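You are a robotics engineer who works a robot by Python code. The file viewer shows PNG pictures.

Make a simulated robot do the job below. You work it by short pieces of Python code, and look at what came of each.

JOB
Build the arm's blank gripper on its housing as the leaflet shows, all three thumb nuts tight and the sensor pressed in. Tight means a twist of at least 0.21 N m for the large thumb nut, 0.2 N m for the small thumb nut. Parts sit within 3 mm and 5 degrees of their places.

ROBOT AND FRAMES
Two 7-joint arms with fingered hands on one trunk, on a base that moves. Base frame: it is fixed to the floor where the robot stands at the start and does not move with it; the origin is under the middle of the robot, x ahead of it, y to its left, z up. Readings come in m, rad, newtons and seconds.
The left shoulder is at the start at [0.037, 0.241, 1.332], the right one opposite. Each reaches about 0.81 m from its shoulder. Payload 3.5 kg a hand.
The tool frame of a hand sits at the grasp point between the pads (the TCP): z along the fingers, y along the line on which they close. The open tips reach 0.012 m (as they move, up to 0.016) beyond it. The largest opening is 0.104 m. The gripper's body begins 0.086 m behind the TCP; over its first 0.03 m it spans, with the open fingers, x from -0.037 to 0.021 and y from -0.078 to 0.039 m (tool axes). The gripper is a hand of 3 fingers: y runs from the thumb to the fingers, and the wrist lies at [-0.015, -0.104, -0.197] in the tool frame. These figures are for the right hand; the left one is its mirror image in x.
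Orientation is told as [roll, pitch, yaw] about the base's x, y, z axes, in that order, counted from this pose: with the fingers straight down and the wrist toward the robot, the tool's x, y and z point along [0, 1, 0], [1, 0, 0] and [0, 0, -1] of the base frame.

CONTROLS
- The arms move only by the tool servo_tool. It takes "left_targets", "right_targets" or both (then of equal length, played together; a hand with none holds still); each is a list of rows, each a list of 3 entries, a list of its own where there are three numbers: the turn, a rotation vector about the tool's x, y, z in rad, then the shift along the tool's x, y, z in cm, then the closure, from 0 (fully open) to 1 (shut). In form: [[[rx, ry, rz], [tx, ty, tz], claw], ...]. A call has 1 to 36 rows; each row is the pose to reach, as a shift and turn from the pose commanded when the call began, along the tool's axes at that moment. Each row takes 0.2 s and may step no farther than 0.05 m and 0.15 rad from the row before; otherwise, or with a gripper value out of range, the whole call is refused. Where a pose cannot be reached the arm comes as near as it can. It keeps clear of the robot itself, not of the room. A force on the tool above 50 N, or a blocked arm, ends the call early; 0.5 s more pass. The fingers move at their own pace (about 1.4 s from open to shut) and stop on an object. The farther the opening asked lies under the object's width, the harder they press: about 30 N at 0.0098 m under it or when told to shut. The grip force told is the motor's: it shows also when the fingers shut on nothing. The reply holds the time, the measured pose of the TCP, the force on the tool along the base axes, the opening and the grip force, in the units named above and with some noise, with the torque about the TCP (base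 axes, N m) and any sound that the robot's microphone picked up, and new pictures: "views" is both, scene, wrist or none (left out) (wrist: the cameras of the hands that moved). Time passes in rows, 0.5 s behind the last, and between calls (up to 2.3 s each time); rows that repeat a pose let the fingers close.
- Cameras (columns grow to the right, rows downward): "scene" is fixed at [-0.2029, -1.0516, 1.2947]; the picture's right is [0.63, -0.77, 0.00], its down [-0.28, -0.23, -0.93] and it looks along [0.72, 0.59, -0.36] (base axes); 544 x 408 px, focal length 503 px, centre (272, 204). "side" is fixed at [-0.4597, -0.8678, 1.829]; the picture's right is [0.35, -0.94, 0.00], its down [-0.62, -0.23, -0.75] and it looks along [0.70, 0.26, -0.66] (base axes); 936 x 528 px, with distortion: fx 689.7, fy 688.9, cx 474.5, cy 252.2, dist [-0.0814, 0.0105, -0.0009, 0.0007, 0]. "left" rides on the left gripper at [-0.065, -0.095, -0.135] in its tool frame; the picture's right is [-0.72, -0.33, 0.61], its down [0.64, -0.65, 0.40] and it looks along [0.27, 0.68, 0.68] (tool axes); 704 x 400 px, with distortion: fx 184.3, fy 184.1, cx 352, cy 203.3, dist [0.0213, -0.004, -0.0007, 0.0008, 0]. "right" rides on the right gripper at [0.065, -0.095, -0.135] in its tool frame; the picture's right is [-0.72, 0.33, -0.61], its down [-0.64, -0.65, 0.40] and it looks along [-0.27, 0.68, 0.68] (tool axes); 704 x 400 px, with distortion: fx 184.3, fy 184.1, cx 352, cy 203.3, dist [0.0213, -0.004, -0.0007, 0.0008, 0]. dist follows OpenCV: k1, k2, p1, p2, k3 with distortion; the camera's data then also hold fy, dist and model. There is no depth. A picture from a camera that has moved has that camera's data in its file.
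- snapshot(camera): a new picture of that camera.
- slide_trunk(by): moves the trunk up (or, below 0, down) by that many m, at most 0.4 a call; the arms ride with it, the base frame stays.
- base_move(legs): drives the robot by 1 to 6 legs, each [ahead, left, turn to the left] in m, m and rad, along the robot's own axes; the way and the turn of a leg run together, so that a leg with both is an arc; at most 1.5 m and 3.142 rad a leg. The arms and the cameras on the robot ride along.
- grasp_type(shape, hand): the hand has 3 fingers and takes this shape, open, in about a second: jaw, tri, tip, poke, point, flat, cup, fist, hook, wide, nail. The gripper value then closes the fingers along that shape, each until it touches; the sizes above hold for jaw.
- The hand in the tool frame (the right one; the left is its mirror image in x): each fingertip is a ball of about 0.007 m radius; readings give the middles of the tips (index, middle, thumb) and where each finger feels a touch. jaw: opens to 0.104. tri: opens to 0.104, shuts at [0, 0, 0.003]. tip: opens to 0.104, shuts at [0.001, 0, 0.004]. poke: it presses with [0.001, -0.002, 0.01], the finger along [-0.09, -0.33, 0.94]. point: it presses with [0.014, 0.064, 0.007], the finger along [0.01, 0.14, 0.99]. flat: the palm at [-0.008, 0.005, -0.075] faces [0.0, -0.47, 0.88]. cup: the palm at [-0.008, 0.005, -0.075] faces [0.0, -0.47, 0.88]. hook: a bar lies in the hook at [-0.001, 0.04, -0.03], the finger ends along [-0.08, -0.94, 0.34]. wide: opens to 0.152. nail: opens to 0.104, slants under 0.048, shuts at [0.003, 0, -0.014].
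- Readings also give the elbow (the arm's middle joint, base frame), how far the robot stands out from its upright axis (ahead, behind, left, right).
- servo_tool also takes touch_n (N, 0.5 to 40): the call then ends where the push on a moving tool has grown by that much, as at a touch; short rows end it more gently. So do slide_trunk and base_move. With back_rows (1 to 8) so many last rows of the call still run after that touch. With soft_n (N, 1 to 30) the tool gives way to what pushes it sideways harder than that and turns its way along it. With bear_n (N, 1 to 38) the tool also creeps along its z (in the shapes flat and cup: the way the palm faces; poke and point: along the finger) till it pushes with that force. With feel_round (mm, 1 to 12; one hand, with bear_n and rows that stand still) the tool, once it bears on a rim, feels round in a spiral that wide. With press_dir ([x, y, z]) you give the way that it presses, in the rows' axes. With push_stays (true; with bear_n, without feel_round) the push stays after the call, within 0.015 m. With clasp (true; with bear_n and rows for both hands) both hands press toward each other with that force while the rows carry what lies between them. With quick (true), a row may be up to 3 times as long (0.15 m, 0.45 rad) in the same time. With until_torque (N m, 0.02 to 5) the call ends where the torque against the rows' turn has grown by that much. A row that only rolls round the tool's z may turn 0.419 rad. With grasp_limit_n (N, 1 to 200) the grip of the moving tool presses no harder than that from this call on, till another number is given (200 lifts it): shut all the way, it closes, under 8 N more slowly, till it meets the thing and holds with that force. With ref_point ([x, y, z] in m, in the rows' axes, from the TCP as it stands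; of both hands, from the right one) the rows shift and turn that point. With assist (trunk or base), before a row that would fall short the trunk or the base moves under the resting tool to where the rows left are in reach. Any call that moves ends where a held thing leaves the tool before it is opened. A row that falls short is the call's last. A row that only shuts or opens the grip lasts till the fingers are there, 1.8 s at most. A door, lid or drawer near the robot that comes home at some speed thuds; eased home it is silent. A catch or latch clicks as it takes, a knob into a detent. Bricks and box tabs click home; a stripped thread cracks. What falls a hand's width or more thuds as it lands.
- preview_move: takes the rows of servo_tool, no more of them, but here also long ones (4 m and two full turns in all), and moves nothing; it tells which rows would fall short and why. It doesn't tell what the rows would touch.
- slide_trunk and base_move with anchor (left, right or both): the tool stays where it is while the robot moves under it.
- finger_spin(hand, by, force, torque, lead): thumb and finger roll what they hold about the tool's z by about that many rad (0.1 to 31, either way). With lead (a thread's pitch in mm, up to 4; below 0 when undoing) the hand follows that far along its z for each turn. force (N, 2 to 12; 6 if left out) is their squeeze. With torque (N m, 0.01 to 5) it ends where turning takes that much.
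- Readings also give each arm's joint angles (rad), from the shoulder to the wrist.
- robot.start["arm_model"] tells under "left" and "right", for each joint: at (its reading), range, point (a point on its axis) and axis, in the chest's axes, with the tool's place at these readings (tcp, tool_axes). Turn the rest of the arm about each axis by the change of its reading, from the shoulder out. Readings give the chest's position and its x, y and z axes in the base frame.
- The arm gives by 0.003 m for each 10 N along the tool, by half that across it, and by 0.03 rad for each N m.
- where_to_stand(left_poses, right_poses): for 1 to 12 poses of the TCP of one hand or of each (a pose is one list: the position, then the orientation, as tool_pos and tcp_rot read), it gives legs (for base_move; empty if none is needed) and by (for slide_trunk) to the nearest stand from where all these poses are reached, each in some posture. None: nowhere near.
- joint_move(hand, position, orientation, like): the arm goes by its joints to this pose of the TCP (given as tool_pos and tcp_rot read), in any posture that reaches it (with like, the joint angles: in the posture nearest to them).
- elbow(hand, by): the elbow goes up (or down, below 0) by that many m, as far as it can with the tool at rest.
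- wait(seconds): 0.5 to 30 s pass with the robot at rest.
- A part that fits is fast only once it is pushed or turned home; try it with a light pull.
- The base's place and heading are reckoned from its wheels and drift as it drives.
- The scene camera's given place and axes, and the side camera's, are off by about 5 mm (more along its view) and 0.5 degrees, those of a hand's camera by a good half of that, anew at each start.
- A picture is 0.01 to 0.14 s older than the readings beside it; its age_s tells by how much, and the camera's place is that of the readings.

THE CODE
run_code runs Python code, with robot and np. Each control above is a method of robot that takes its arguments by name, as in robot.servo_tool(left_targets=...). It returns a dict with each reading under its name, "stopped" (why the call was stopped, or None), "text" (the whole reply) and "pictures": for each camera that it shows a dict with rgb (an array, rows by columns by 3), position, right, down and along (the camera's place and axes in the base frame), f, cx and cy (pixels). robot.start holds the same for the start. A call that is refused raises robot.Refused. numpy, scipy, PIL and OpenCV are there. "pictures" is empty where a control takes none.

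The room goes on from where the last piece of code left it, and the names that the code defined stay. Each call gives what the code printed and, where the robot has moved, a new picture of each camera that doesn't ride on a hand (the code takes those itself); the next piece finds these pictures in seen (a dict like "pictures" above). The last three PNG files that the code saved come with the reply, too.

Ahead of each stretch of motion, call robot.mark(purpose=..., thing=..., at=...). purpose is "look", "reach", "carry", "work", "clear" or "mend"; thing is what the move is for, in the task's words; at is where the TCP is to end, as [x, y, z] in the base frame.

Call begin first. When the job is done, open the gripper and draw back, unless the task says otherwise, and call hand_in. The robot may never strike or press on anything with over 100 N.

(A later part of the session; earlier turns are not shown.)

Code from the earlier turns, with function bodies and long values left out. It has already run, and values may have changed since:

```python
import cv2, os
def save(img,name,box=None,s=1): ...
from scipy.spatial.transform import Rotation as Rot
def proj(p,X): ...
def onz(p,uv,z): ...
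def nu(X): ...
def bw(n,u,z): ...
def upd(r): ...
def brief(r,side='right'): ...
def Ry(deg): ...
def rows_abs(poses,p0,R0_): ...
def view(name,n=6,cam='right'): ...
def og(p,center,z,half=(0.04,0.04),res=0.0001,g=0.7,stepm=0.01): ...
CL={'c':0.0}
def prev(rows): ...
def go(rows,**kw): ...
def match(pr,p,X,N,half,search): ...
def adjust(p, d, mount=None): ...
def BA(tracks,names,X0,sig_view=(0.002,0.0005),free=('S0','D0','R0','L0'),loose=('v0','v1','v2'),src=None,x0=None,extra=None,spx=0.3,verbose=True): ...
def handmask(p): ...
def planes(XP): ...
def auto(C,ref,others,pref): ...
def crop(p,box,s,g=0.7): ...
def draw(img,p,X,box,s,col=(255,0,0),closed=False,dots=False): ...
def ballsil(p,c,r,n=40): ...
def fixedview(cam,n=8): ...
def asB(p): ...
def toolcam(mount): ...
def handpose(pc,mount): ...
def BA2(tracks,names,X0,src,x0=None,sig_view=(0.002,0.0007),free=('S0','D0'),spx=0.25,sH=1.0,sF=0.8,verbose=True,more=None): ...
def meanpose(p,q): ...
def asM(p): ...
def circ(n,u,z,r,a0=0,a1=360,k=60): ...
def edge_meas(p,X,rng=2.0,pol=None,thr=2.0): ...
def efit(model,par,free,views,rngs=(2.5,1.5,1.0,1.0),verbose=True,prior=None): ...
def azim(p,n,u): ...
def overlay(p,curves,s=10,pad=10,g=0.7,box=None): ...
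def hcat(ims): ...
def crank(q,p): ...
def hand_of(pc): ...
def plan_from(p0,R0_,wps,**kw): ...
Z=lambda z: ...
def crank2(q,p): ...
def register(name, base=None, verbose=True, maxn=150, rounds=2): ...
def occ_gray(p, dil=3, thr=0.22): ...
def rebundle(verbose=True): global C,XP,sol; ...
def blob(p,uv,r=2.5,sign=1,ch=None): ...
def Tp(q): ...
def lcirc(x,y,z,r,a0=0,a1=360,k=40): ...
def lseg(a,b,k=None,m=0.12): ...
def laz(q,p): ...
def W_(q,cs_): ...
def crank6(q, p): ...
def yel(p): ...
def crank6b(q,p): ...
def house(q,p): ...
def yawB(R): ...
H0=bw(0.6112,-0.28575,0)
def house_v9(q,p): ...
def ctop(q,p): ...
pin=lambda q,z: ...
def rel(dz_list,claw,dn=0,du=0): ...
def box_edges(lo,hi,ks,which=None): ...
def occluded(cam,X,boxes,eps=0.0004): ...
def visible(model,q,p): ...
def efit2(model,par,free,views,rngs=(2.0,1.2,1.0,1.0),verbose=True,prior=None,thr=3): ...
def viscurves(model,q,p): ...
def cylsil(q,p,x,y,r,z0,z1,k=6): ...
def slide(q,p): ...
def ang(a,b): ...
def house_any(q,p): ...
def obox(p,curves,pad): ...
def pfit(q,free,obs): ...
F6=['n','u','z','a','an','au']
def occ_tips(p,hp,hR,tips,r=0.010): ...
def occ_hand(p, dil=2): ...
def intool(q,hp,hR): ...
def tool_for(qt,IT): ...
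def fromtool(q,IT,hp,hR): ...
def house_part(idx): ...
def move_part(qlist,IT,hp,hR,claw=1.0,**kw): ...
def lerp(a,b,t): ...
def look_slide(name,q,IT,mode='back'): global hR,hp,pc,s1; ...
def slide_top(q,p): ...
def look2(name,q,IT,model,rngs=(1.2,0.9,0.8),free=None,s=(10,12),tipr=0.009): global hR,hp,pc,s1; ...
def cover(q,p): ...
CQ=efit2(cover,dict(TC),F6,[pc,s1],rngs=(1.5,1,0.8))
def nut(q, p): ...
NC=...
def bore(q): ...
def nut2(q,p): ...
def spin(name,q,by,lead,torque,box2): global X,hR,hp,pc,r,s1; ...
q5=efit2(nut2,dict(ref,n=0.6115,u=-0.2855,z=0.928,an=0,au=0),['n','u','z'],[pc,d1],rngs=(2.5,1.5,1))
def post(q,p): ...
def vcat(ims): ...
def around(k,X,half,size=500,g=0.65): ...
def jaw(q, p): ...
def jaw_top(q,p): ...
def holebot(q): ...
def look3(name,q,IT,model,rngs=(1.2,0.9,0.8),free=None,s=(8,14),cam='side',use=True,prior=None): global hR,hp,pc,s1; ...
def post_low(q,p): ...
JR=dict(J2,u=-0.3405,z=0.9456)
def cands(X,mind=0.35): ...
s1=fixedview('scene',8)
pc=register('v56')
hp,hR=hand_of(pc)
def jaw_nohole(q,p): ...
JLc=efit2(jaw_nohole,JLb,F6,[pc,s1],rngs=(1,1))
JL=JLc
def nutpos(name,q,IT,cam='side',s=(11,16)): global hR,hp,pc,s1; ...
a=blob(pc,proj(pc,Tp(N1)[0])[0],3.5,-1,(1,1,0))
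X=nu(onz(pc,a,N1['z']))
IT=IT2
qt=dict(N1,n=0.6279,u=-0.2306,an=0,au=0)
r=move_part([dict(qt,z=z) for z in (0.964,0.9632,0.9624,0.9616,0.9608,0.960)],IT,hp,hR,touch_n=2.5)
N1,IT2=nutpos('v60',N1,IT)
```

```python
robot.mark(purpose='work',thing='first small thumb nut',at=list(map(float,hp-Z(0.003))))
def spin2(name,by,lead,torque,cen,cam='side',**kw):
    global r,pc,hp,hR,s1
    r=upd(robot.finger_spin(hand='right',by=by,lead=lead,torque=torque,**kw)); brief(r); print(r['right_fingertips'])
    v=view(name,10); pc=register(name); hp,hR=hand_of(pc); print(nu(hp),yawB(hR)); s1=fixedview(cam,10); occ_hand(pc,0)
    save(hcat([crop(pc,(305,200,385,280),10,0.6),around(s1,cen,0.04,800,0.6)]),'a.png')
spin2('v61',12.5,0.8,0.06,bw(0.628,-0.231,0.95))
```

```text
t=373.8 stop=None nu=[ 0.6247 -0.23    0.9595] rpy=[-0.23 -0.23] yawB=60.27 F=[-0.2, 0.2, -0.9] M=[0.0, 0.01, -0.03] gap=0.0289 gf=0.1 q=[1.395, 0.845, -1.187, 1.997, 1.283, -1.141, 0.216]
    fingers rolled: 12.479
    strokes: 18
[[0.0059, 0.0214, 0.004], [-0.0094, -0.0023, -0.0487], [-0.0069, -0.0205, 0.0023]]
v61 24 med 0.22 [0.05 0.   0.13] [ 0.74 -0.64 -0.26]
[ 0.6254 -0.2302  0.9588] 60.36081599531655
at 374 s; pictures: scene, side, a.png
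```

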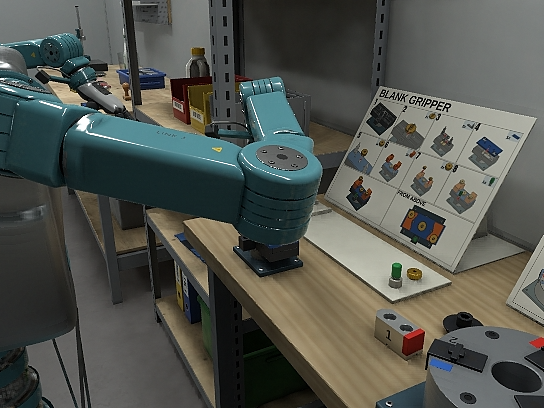

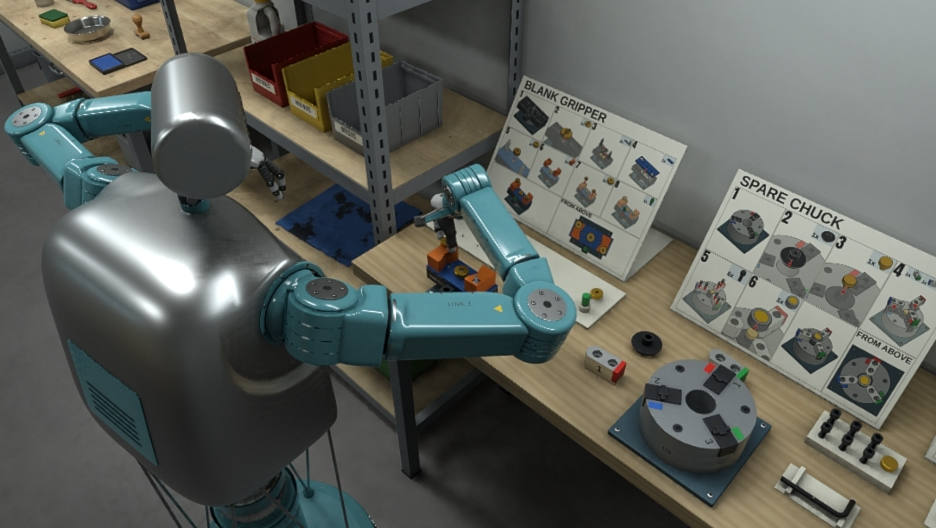

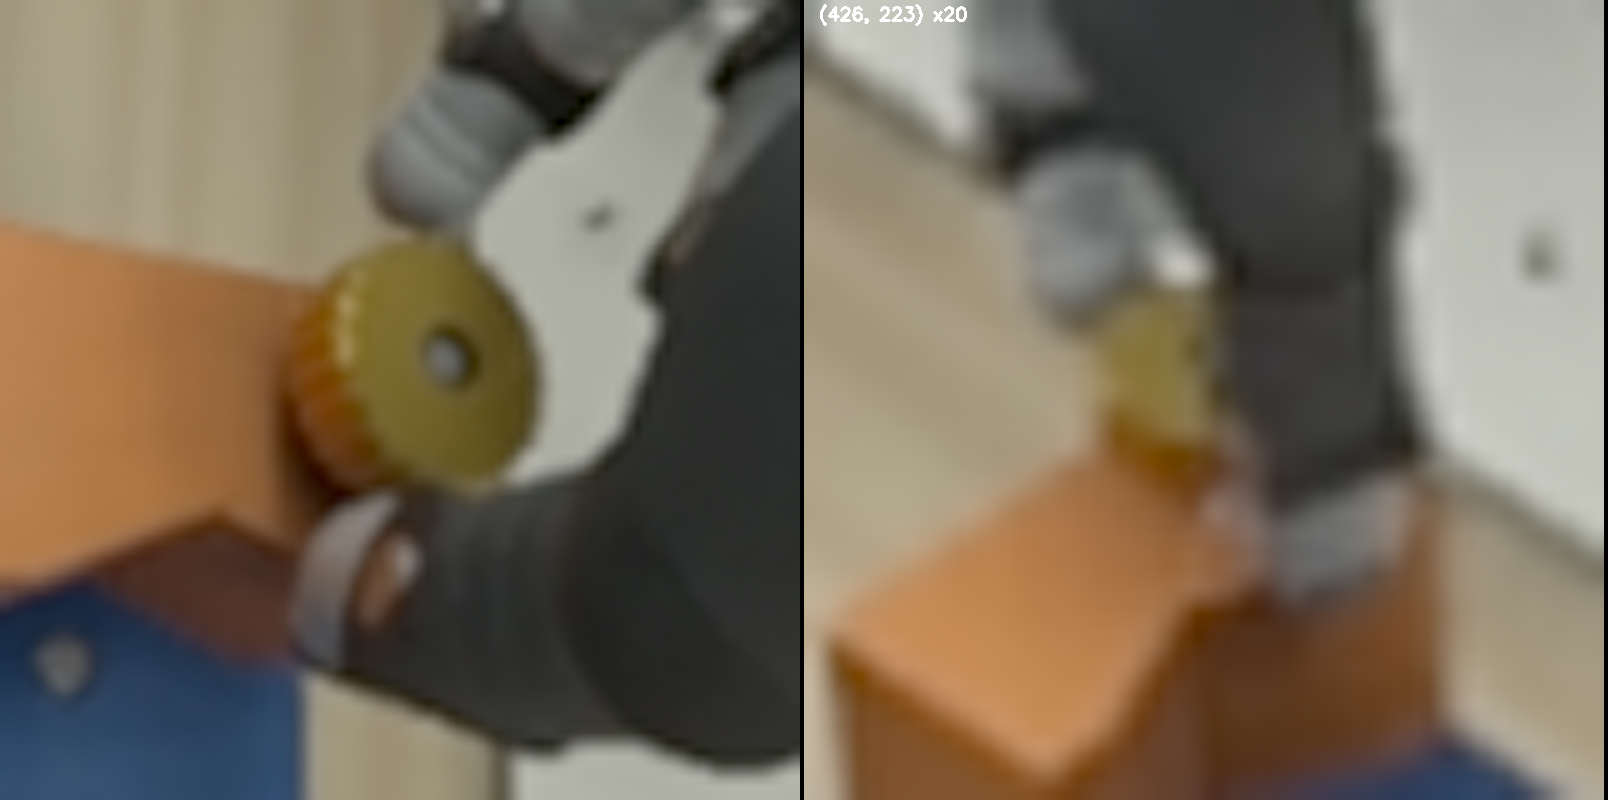

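```python
def meas_left(N,J):
    occ_hand(pc,0); occ_tips(s1,hp,hR,pc['tips'],0.010)
    N=efit2(nut2,dict(N,an=0,au=0),['n','u','z'],[pc],rngs=(1.5,1,0.9),prior={'n':(N0n,0.0002)})
    occ_hand(pc,1); cv2.fillPoly(pc['occ'],[proj(pc,ballsil(pc,Tp(N)[0]-Z(0.005),0.0155)).round().astype(np.int32)],1)
    cv2.fillPoly(s1['occ'],[proj(s1,ballsil(s1,Tp(N)[0]-Z(0.005),0.0155)).round().astype(np.int32)],1)
    J=efit2(jaw_nohole,J,F6,[pc,s1],rngs=(2,1.2,1))
    print('nut in tool',intool(N,hp,hR)[0])
    save(hcat([overlay(pc,viscurves(jaw_nohole,J,pc)+viscurves(nut2,N,pc),9,10,0.6),overlay(s1,viscurves(jaw_nohole,J,s1)+viscurves(nut2,N,s1),18,8,0.6)]),'b.png')
    return N,J
N0n=0.6279
N1,JL=meas_left(dict(N1,n=0.6279,u=-0.2306,z=0.9595),JL)
```

```text
{'n': 627.87, 'u': -229.63, 'z': 959.68} n 54 med 0.119
{'n': 627.56, 'u': -229.57, 'z': 945.6, 'a': 88.96, 'an': 0.13, 'au': -1.55} n 183 med 0.1
nut in tool [-0.0018  0.0017 -0.0009]
at 374 s; pictures: b.png
```

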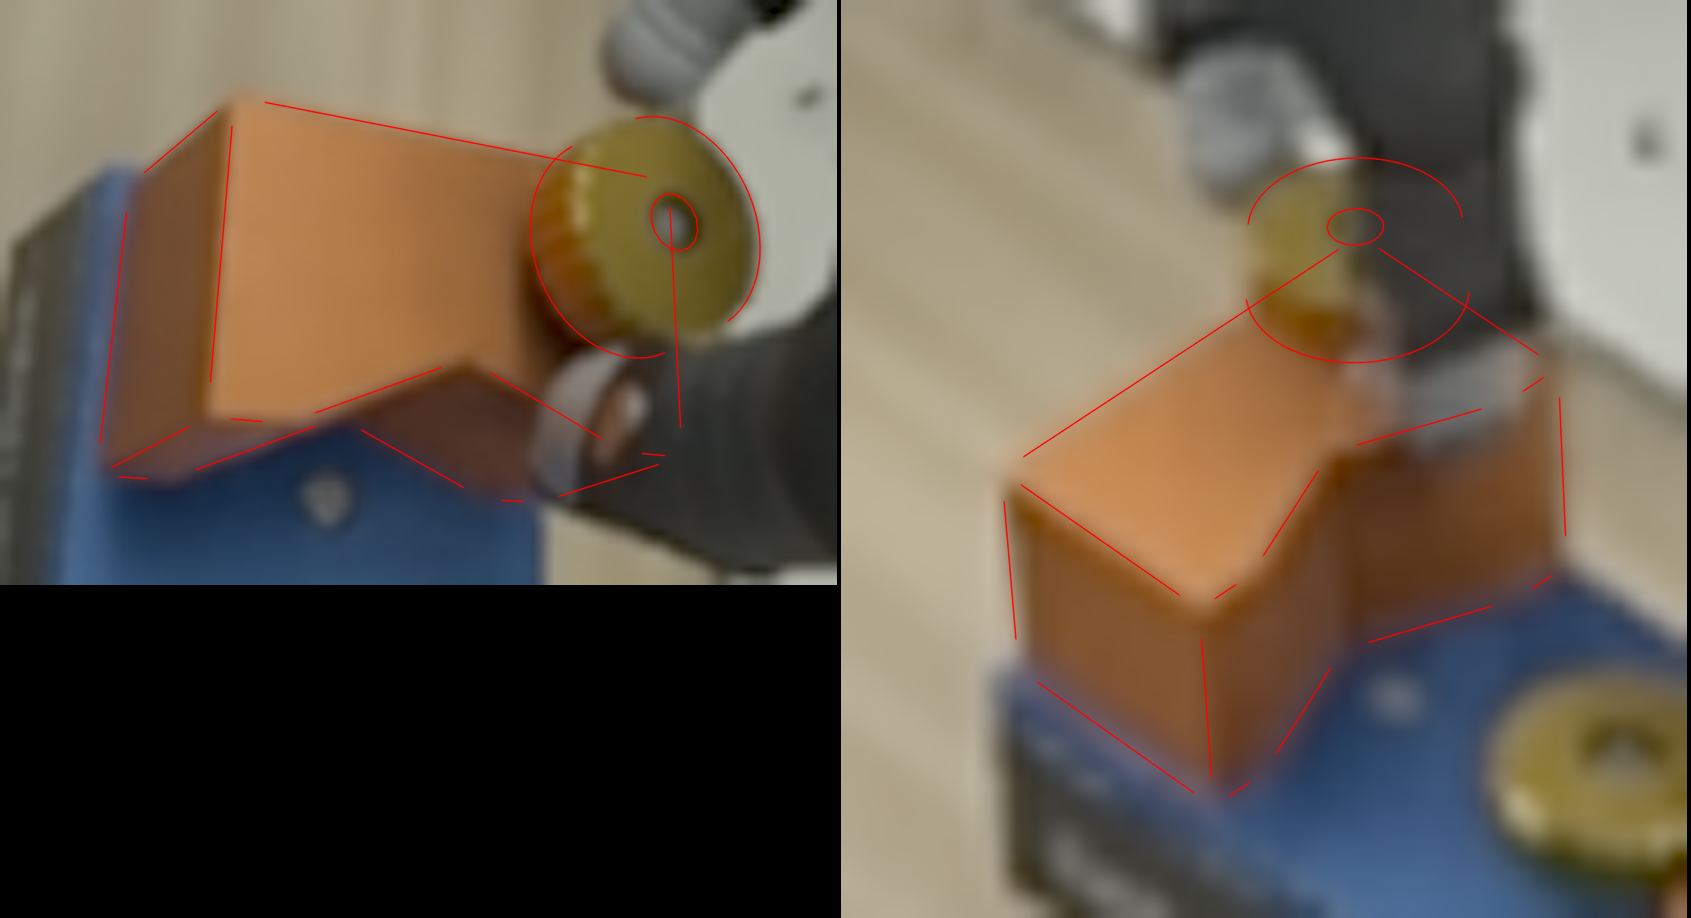

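```python
CL['c']=1-r['right_finger_gap']/0.104
pt=bw(0.6265,-0.2315,0.9598)
r=go(rows_abs([(pt,hR,CL['c'])],hp,hR))
spin2('v62',17,0.4,0.06,bw(0.628,-0.231,0.95))
N1,JL=meas_left(dict(N1,z=0.958),JL)
```

```text
t=374.3 stop=None nu=[ 0.6255 -0.2315  0.9596] rpy=[-0.23 -0.23] yawB=60.27 F=[0.5, 0.6, 0.7] M=[0.03, 0.0, -0.01] gap=0.0308 gf=0.1 q=[1.396, 0.848, -1.185, 1.997, 1.288, -1.143, 0.211]
    right joints allow a turn about the tool's z of: [3.142, -3.142]
t=397.1 stop=the twist at the wrist rose to the torque asked for nu=[ 0.6269 -0.2309  0.9603] rpy=[-0.23 -0.23] yawB=60.27 F=[0.2, 0.1, -0.3] M=[-0.04, -0.01, 0.04] gap=0.0301 gf=0.0 q=[1.396, 0.848, -1.185, 1.993, 1.29, -1.143, 0.209]
    fingers rolled: 6.859
    strokes: 10
    stopped: the twist at the wrist rose to the torque asked for
[[-0.0002, 0.0233, 0.0039], [-0.0079, -0.0041, -0.0497], [-0.0002, -0.0208, 0.0026]]
v62 24 med 0.23 [ 0.04 -0.04  0.1 ] [ 0.16 -0.51  0.36]
[ 0.6266 -0.2319  0.9598] 60.33549190406946
{'n': 628.02, 'u': -230.1, 'z': 958.11} n 47 med 0.149
{'n': 628.05, 'u': -230.6, 'z': 945.41, 'a': 87.92, 'an': -0.08, 'au': -0.63} n 174 med 0.112
nut in tool [-0.0003  0.0023  0.0017]
at 397 s; pictures: scene, side, a.png, b.png
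```

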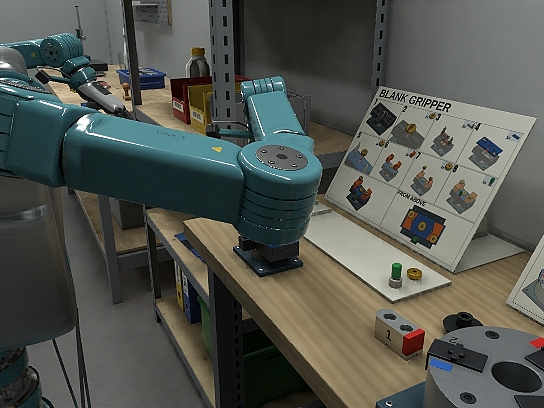

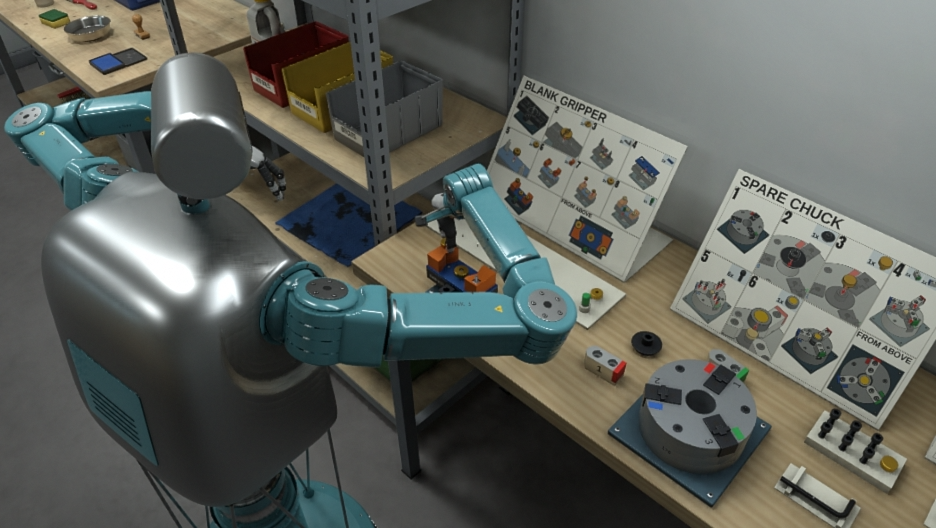

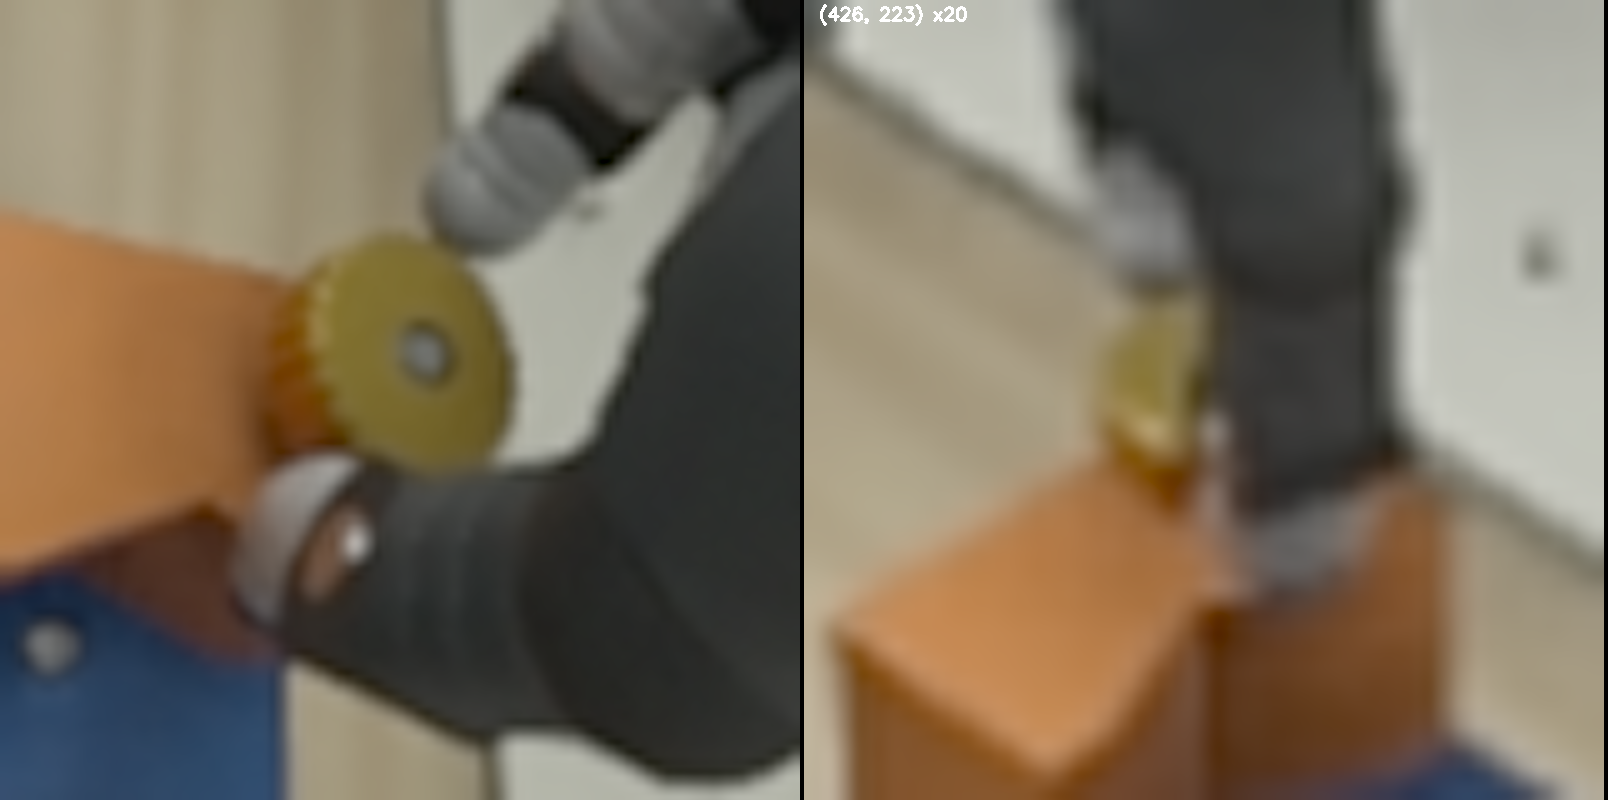

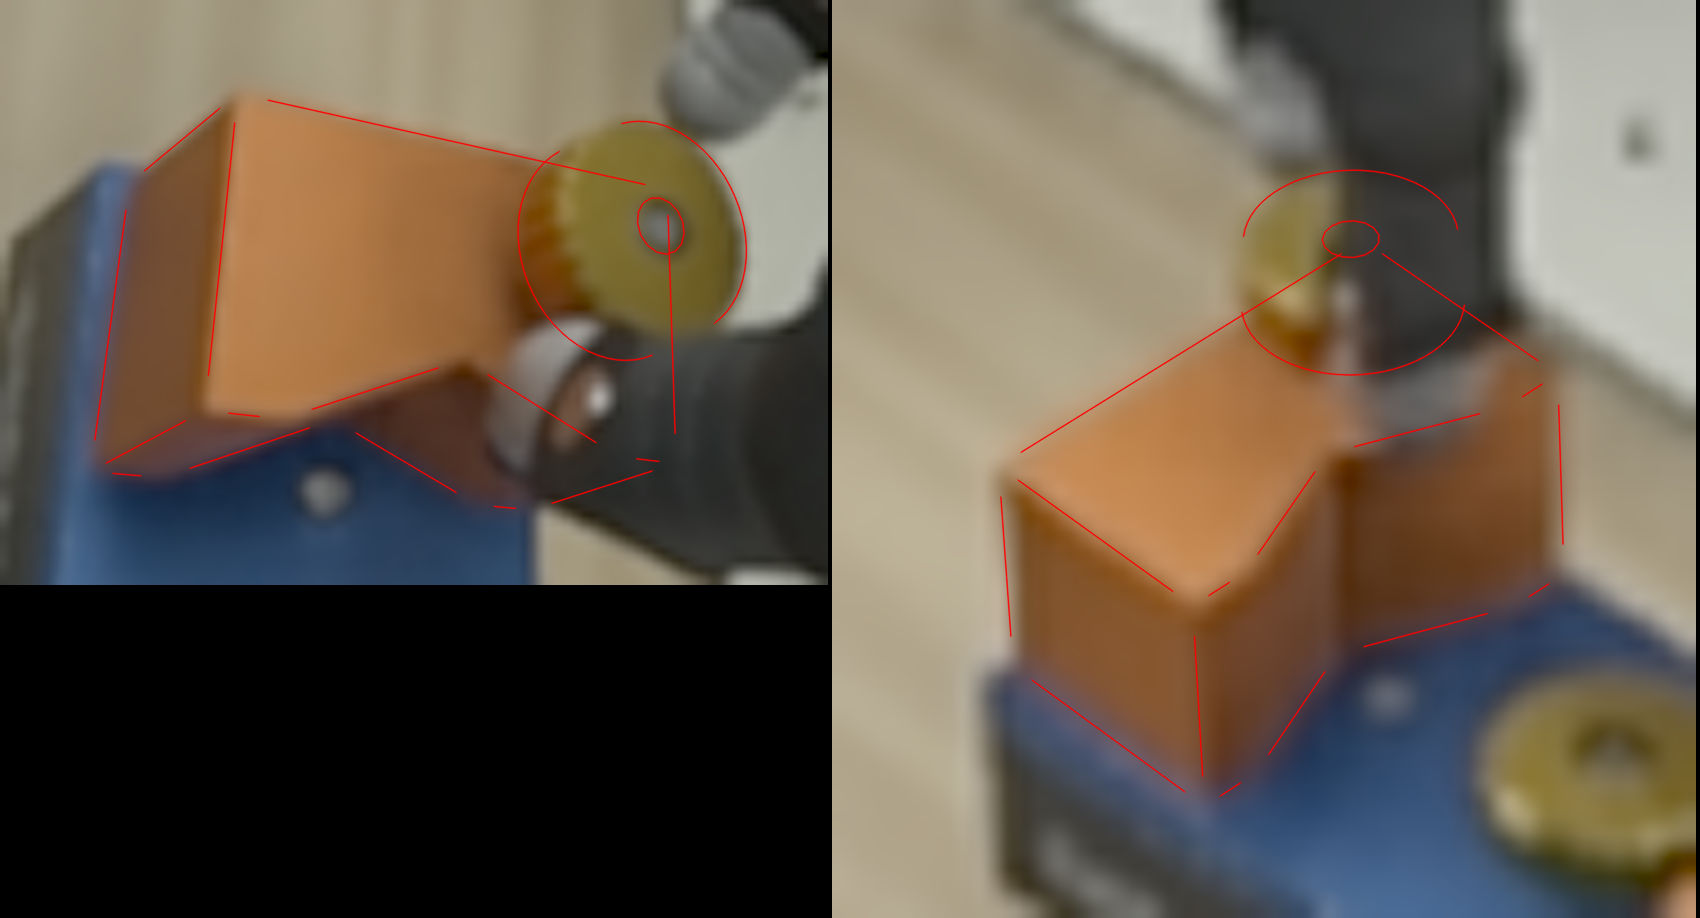

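```python
cen=bw(0.6279,-0.2306,0.9581); off=np.array([-0.0007,0.0010,0.0])
poses=[]
for y,z,c in ((68,0.9596,0.68),(76,0.9591,0.68),(84,0.9585,0.69),(88,0.9582,0.72),(88,0.9582,1.0)):
    R_=Ry(y); p_=cen-R_@off; p_[2]=z; poses.append((p_,R_,c))
r=go(rows_abs(poses,hp,hR),grasp_limit_n=28); print(r['right_fingertips'])
v=view('v63',8); pc=register('v63'); hp,hR=hand_of(pc); print(nu(hp),yawB(hR)); s1=fixedview('side',10)
N1,JL=meas_left(N1,JL)
```

```text
t=399.3 stop=None nu=[ 0.6267 -0.2309  0.9577] rpy=[0.06 0.  ] yawB=87.89 F=[-0.6, -1.3, 0.5] M=[0.04, 0.0, -0.04] gap=0.0173 gf=27.5 q=[1.408, 0.785, -1.171, 1.766, 1.669, -1.199, -0.482]
    right_touch: [[0.0007, 0.0129, 0.0045], -, [-0.0002, -0.0112, 0.0033]]
    right joints allow a turn about the tool's z of: [3.142, -2.618]
[[0.0006, 0.0161, 0.0036], [-0.0086, -0.0044, -0.0494], [-0.0002, -0.015, 0.0034]]
v63 46 med 0.13 [-0.06 -0.21 -0.05] [-1.91  0.74 -1.48]
[ 0.626  -0.2314  0.9569] 87.87153886331774
{'n': 627.89, 'u': -227.53, 'z': 954.28} n 39 med 0.164
{'n': 626.82, 'u': -230.82, 'z': 946.13, 'a': 88.49, 'an': 0.16, 'au': -1.02} n 186 med 0.151
nut in tool [-0.0017  0.0039  0.0026]
at 399 s; pictures: scene, side, b.png
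```

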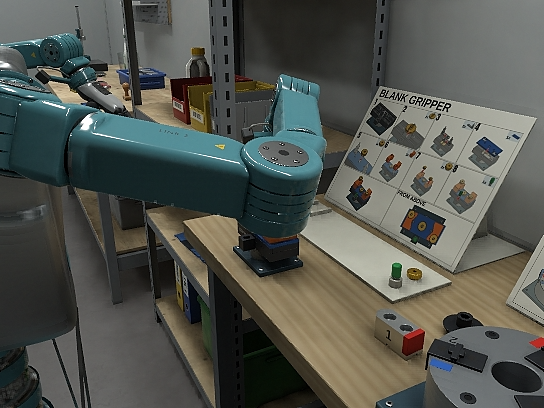

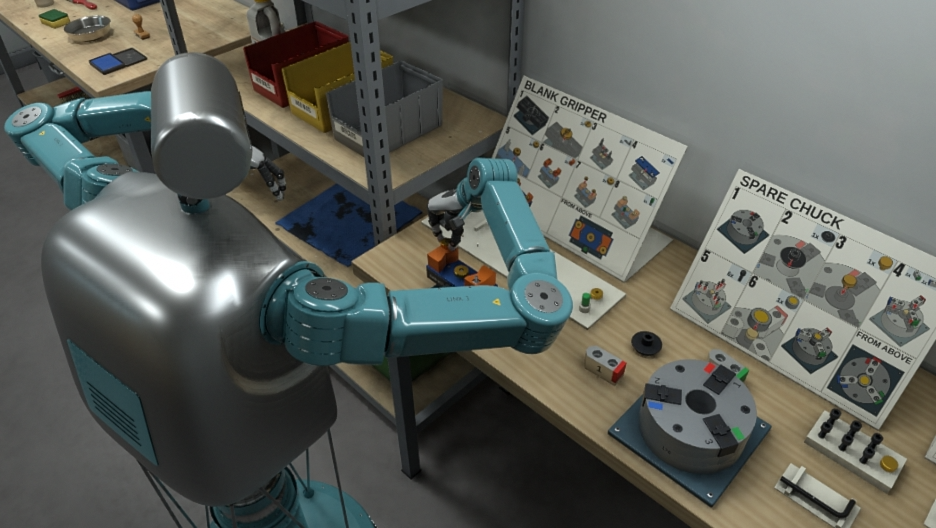

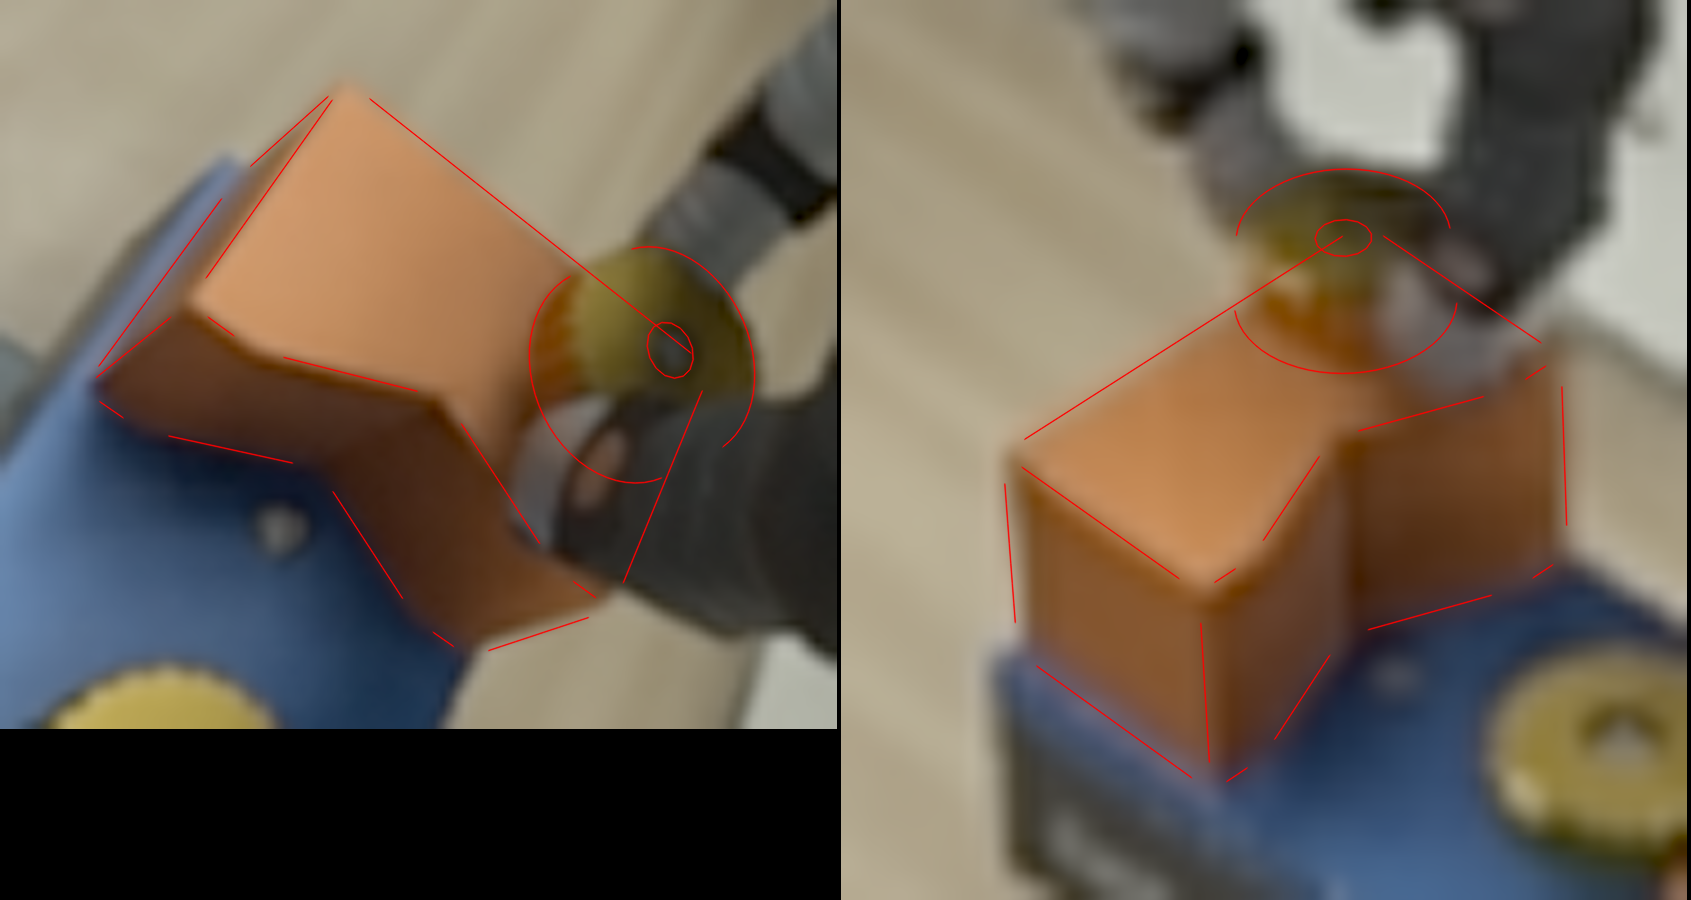

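```python
rows=[[[0,0,0.04*(i+1)],[0,0,-0.04],1.0] for i in range(32)]
t=prev(rows)
r=go(rows,until_torque=0.32,ref_point=[-0.0007,0.001,0]); print(r['right_fingertips'])
v=view('v64',8); pc=register('v64'); hp,hR=hand_of(pc); print(nu(hp),yawB(hR)); s1=fixedview('side',10)
N1,JL=meas_left(dict(N1,u=-0.2306,z=0.958),JL)
```

```text
32 ['every row is in reach']
t=406.3 stop=stopped in row 23 (right hand): the torque grew by the amount asked; the commanded pose is now the measured one nu=[ 0.6273 -0.2293  0.9578] rpy=[0.06 0.06] yawB=37.24 F=[-0.5, -0.5, 0.6] M=[-0.02, -0.04, 0.26] gap=0.0146 gf=27.7 q=[1.417, 0.813, -1.236, 2.108, 0.995, -1.295, 0.777]
    right_touch: [[-0.0014, 0.0116, 0.0042], -, [-0.001, -0.0108, 0.0036]]
    right joints allow a turn about the tool's z of: [2.269, -3.491]
    stopped in row 23 (right hand): the torque grew by the amount asked; the commanded pose is now the measured one
[[-0.0004, 0.0156, 0.0033], [-0.0078, -0.0028, -0.0582], [-0.001, -0.0158, 0.0031]]
v64 49 med 0.09 [ 0.07 -0.02  0.02] [-0.38 -0.45  0.38]
[ 0.6265 -0.2301  0.9575] 37.22408862327564
{'n': 627.84, 'u': -230.31, 'z': 957.45} n 42 med 0.566
{'n': 628.09, 'u': -230.13, 'z': 945.67, 'a': 87.61, 'an': -0.42, 'au': -0.62} n 164 med 0.145
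nut in tool [-0.001   0.0009  0.0001]
at 406 s; pictures: scene, side, b.png
```

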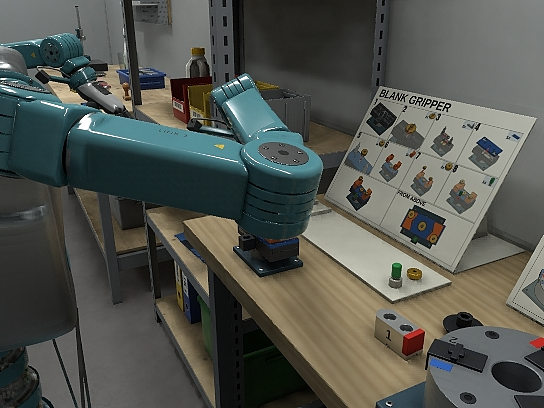

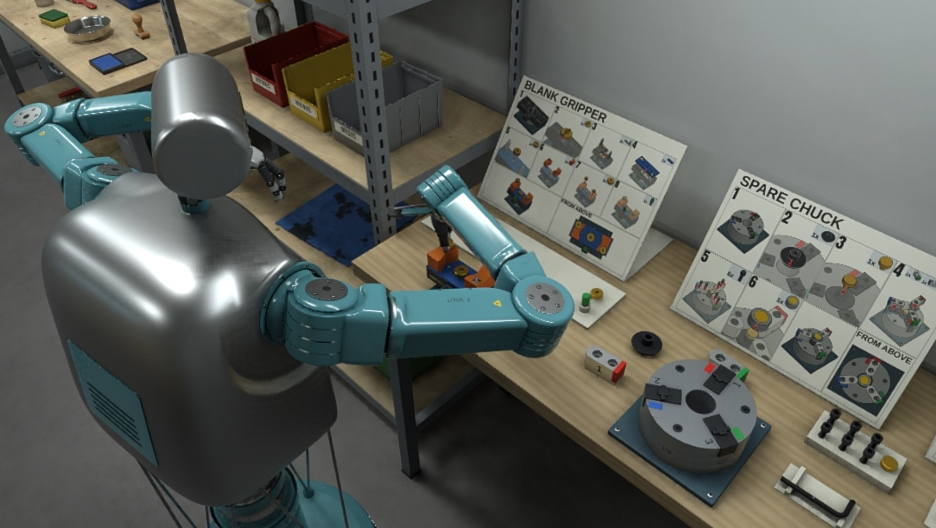

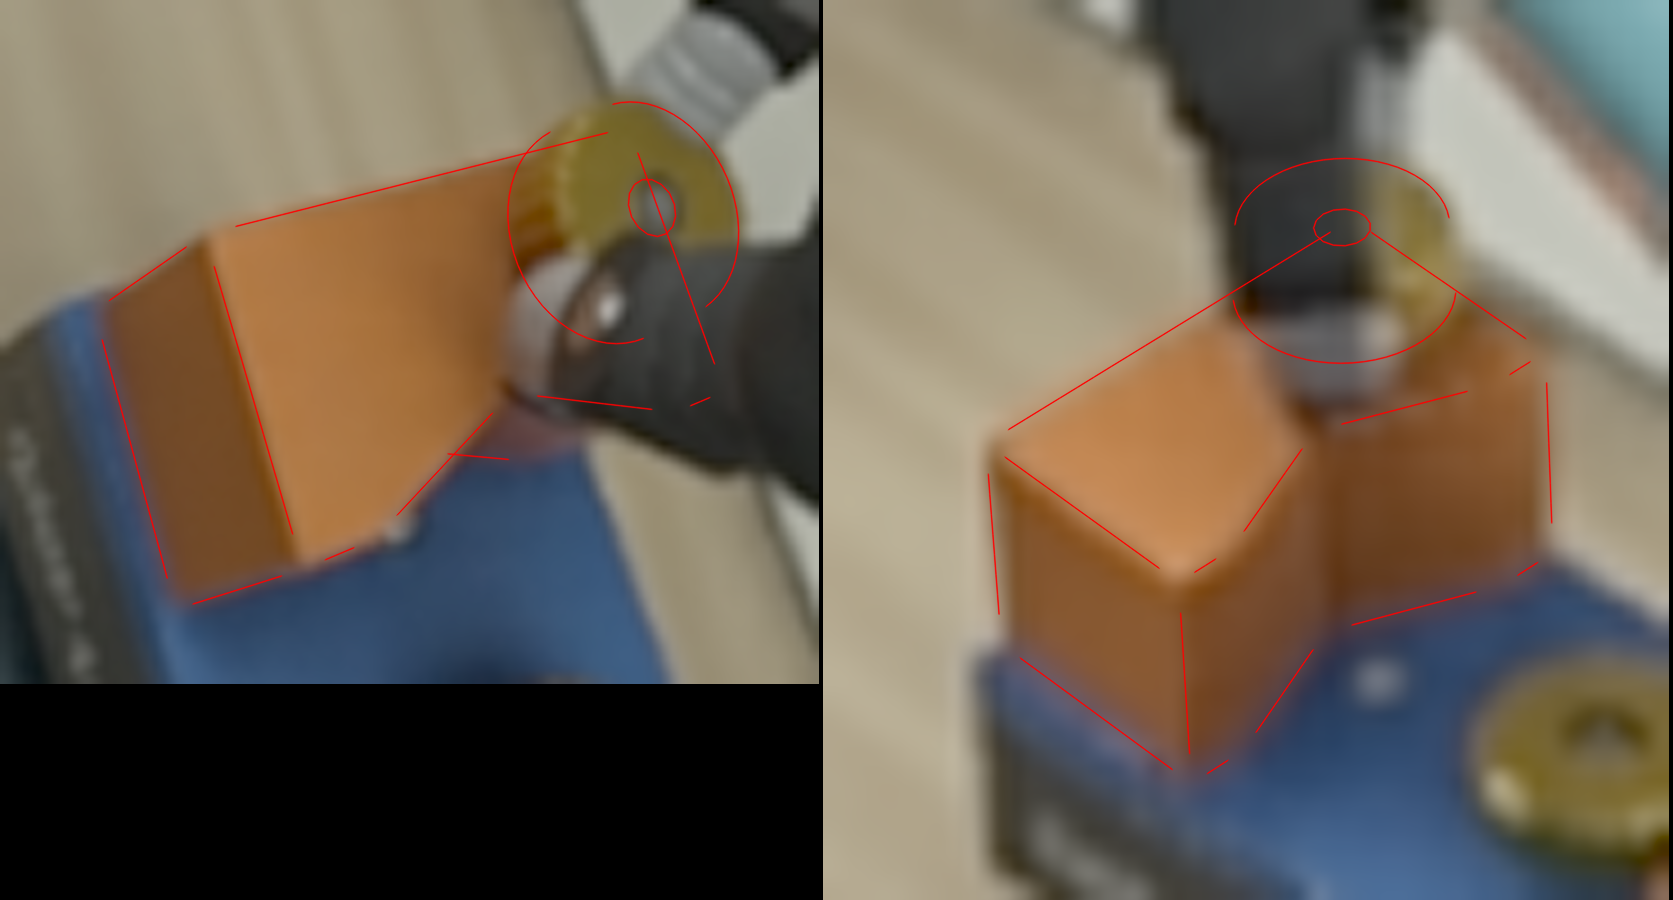

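```python
s_=robot.snapshot(camera='right'); print([k for k in s_.keys()])
if 'right_moment' in s_:
    Ms=np.array([robot.snapshot(camera='right')['right_moment'] for _ in range(12)]); print(Ms[:,2],Ms.mean(0))
else:
    r=upd(robot.wait(seconds=0.6)); brief(r)
```

```text
['stopped', 'text', 'taken', 'pictures']
t=406.9 stop=None nu=[ 0.6273 -0.2293  0.9578] rpy=[0.06 0.06] yawB=37.24 F=[-0.2, -0.5, -0.4] M=[-0.01, -0.03, 0.29] gap=0.0146 gf=27.5 q=[1.417, 0.813, -1.236, 2.108, 0.995, -1.295, 0.777]
    right_touch: [[-0.0013, 0.0119, 0.0043], -, [-0.0005, -0.0107, 0.0019]]
at 407 s; pictures: scene, side
```

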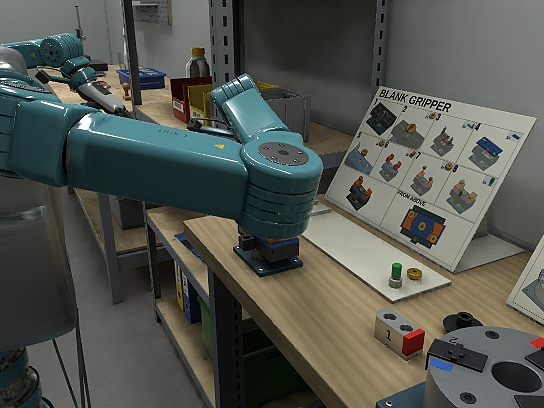

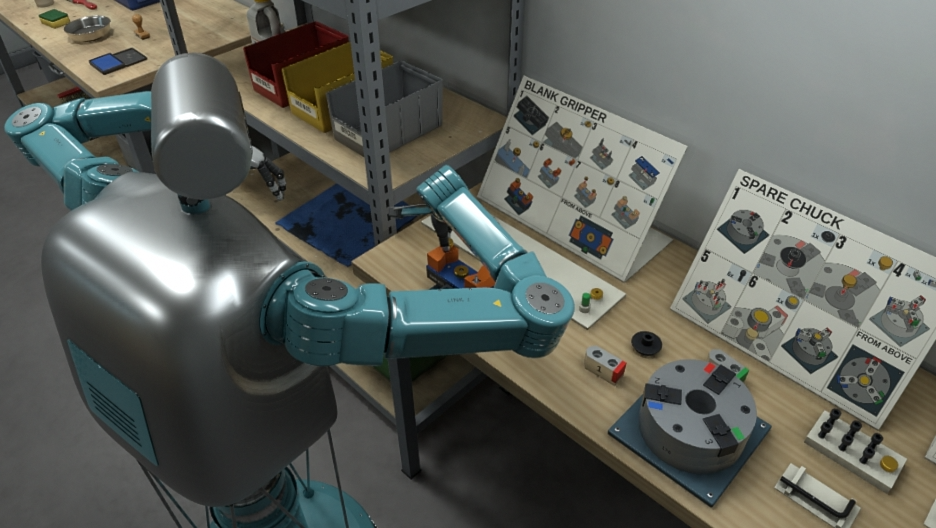

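```python
occ_hand(pc,1)
JRb=efit2(jaw_nohole,dict(JR,an=0,au=0,a=270),F6,[pc],rngs=(2,1.2,1),prior={'z':(0.9456,0.0003)})
CQb=efit2(cover,CQ,['n','u','a'],[pc],rngs=(1.2,1))
Qb=efit2(nut,q5,['n','u'],[pc],rngs=(1.2,1))
print(H0)
save(hcat([overlay(pc,viscurves(jaw_nohole,JRb,pc)+viscurves(jaw_nohole,JL,pc)+viscurves(nut,Qb,pc),5,14,0.6),og(pc,(0.611,-0.2857),0.9145,(0.04,0.08),0.00016,0.6)]),'a.png')
```

```text
{'n': 595.7, 'u': -339.75, 'z': 946.21, 'a': 269.97, 'an': -0.03, 'au': 1.23} n 98 med 0.137
{'n': 611.61, 'u': -284.96, 'a': -0.05} n 59 med 0.149
{'n': 611.81, 'u': -285.91} n 63 med 0.173
[ 0.4492 -0.5034  0.    ]
at 407 s; pictures: a.png
```

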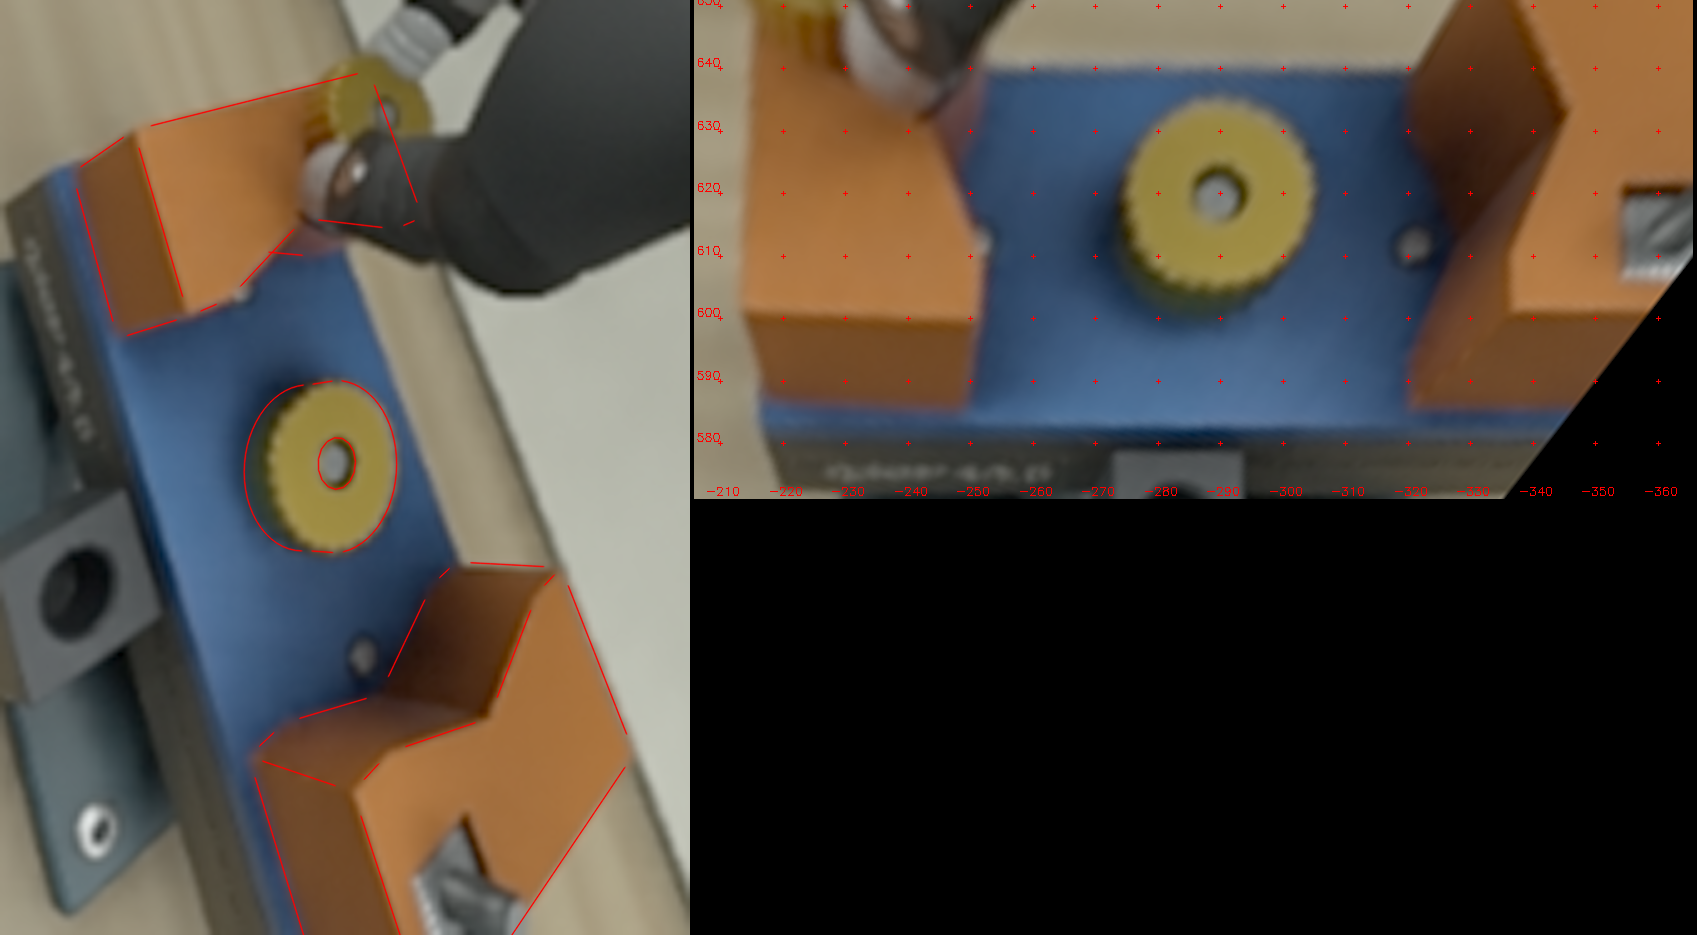

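```python
JR=JRb
GC=bw(NC['n'],NC['u'],0.8712); RG=Ry(55)
rows=[[[0,0,0],[0,0,0],0.64]]; CL['c']=0.64
wps=[(hp+Z(0.035),hR,0.64),(bw(0.74,-0.40,0.975),Ry(50),0.62),(GC+Z(0.032),RG,0.62)]
rows+=plan_from(hp,hR,wps,step=0.04,blend=0.02)
for x in rows: print(nu(hp+hR@np.array(x[1])/100),round(yawB(hR@Rot.from_rotvec(x[0]).as_matrix())))
t=prev(rows)
if 'every row' in t['text']:
    robot.mark(purpose='reach',thing='second small thumb nut',at=list(map(float,GC)))
    r=go(rows)
    v=view('v65',8); pc=register('v65'); hp,hR=hand_of(pc); print(nu(hp),yawB(hR)); occ_hand(pc,0)
    NC=dict(NC,a=0,an=0,au=0,R=0.0122,h=0.009,rb=0.0031)
    NCb=efit2(nut,NC,['n','u'],[pc],rngs=(2,1.2,1))
    s1=fixedview('scene',8); sd=fixedview('side',8)
    save(hcat([overlay(pc,viscurves(nut,NCb,pc),7,50,0.65),around(s1,GC,0.07,700)]),'a.png')
```

```text
[ 0.6265 -0.2301  0.9575] 37
[ 0.6266 -0.2302  0.9754] 37
[ 0.6373 -0.2462  0.9908] 38
[ 0.6573 -0.2762  0.9878] 41
[ 0.6773 -0.3062  0.9847] 43
[ 0.6974 -0.3362  0.9816] 45
[ 0.7174 -0.3662  0.9785] 47
[ 0.7371 -0.3956  0.9735] 50
[ 0.7543 -0.4213  0.9564] 51
[ 0.7707 -0.4456  0.9351] 53
[ 0.7871 -0.4699  0.9138] 54
[ 0.7953 -0.4821  0.9032] 55
12 ['every row is in reach']
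t=410.9 stop=None nu=[ 0.7935 -0.4825  0.9035] rpy=[0.11 0.23] yawB=54.77 F=[0.2, 0.2, 0.7] M=[-0.02, 0.01, 0.04] gap=0.0381 gf=0.0 q=[1.349, 0.874, -1.037, 0.922, 1.73, -1.182, -0.908]
    right joints allow a turn about the tool's z of: [2.793, -0.349]
v65 257 med 0.11 [-0.02 -0.11  0.05] [-0.08  0.45 -0.64]
[ 0.793  -0.4828  0.9033] 54.79372682611274
{'n': 795.64, 'u': -481.86} n 68 med 0.133
at 411 s; pictures: scene, side, a.png
```

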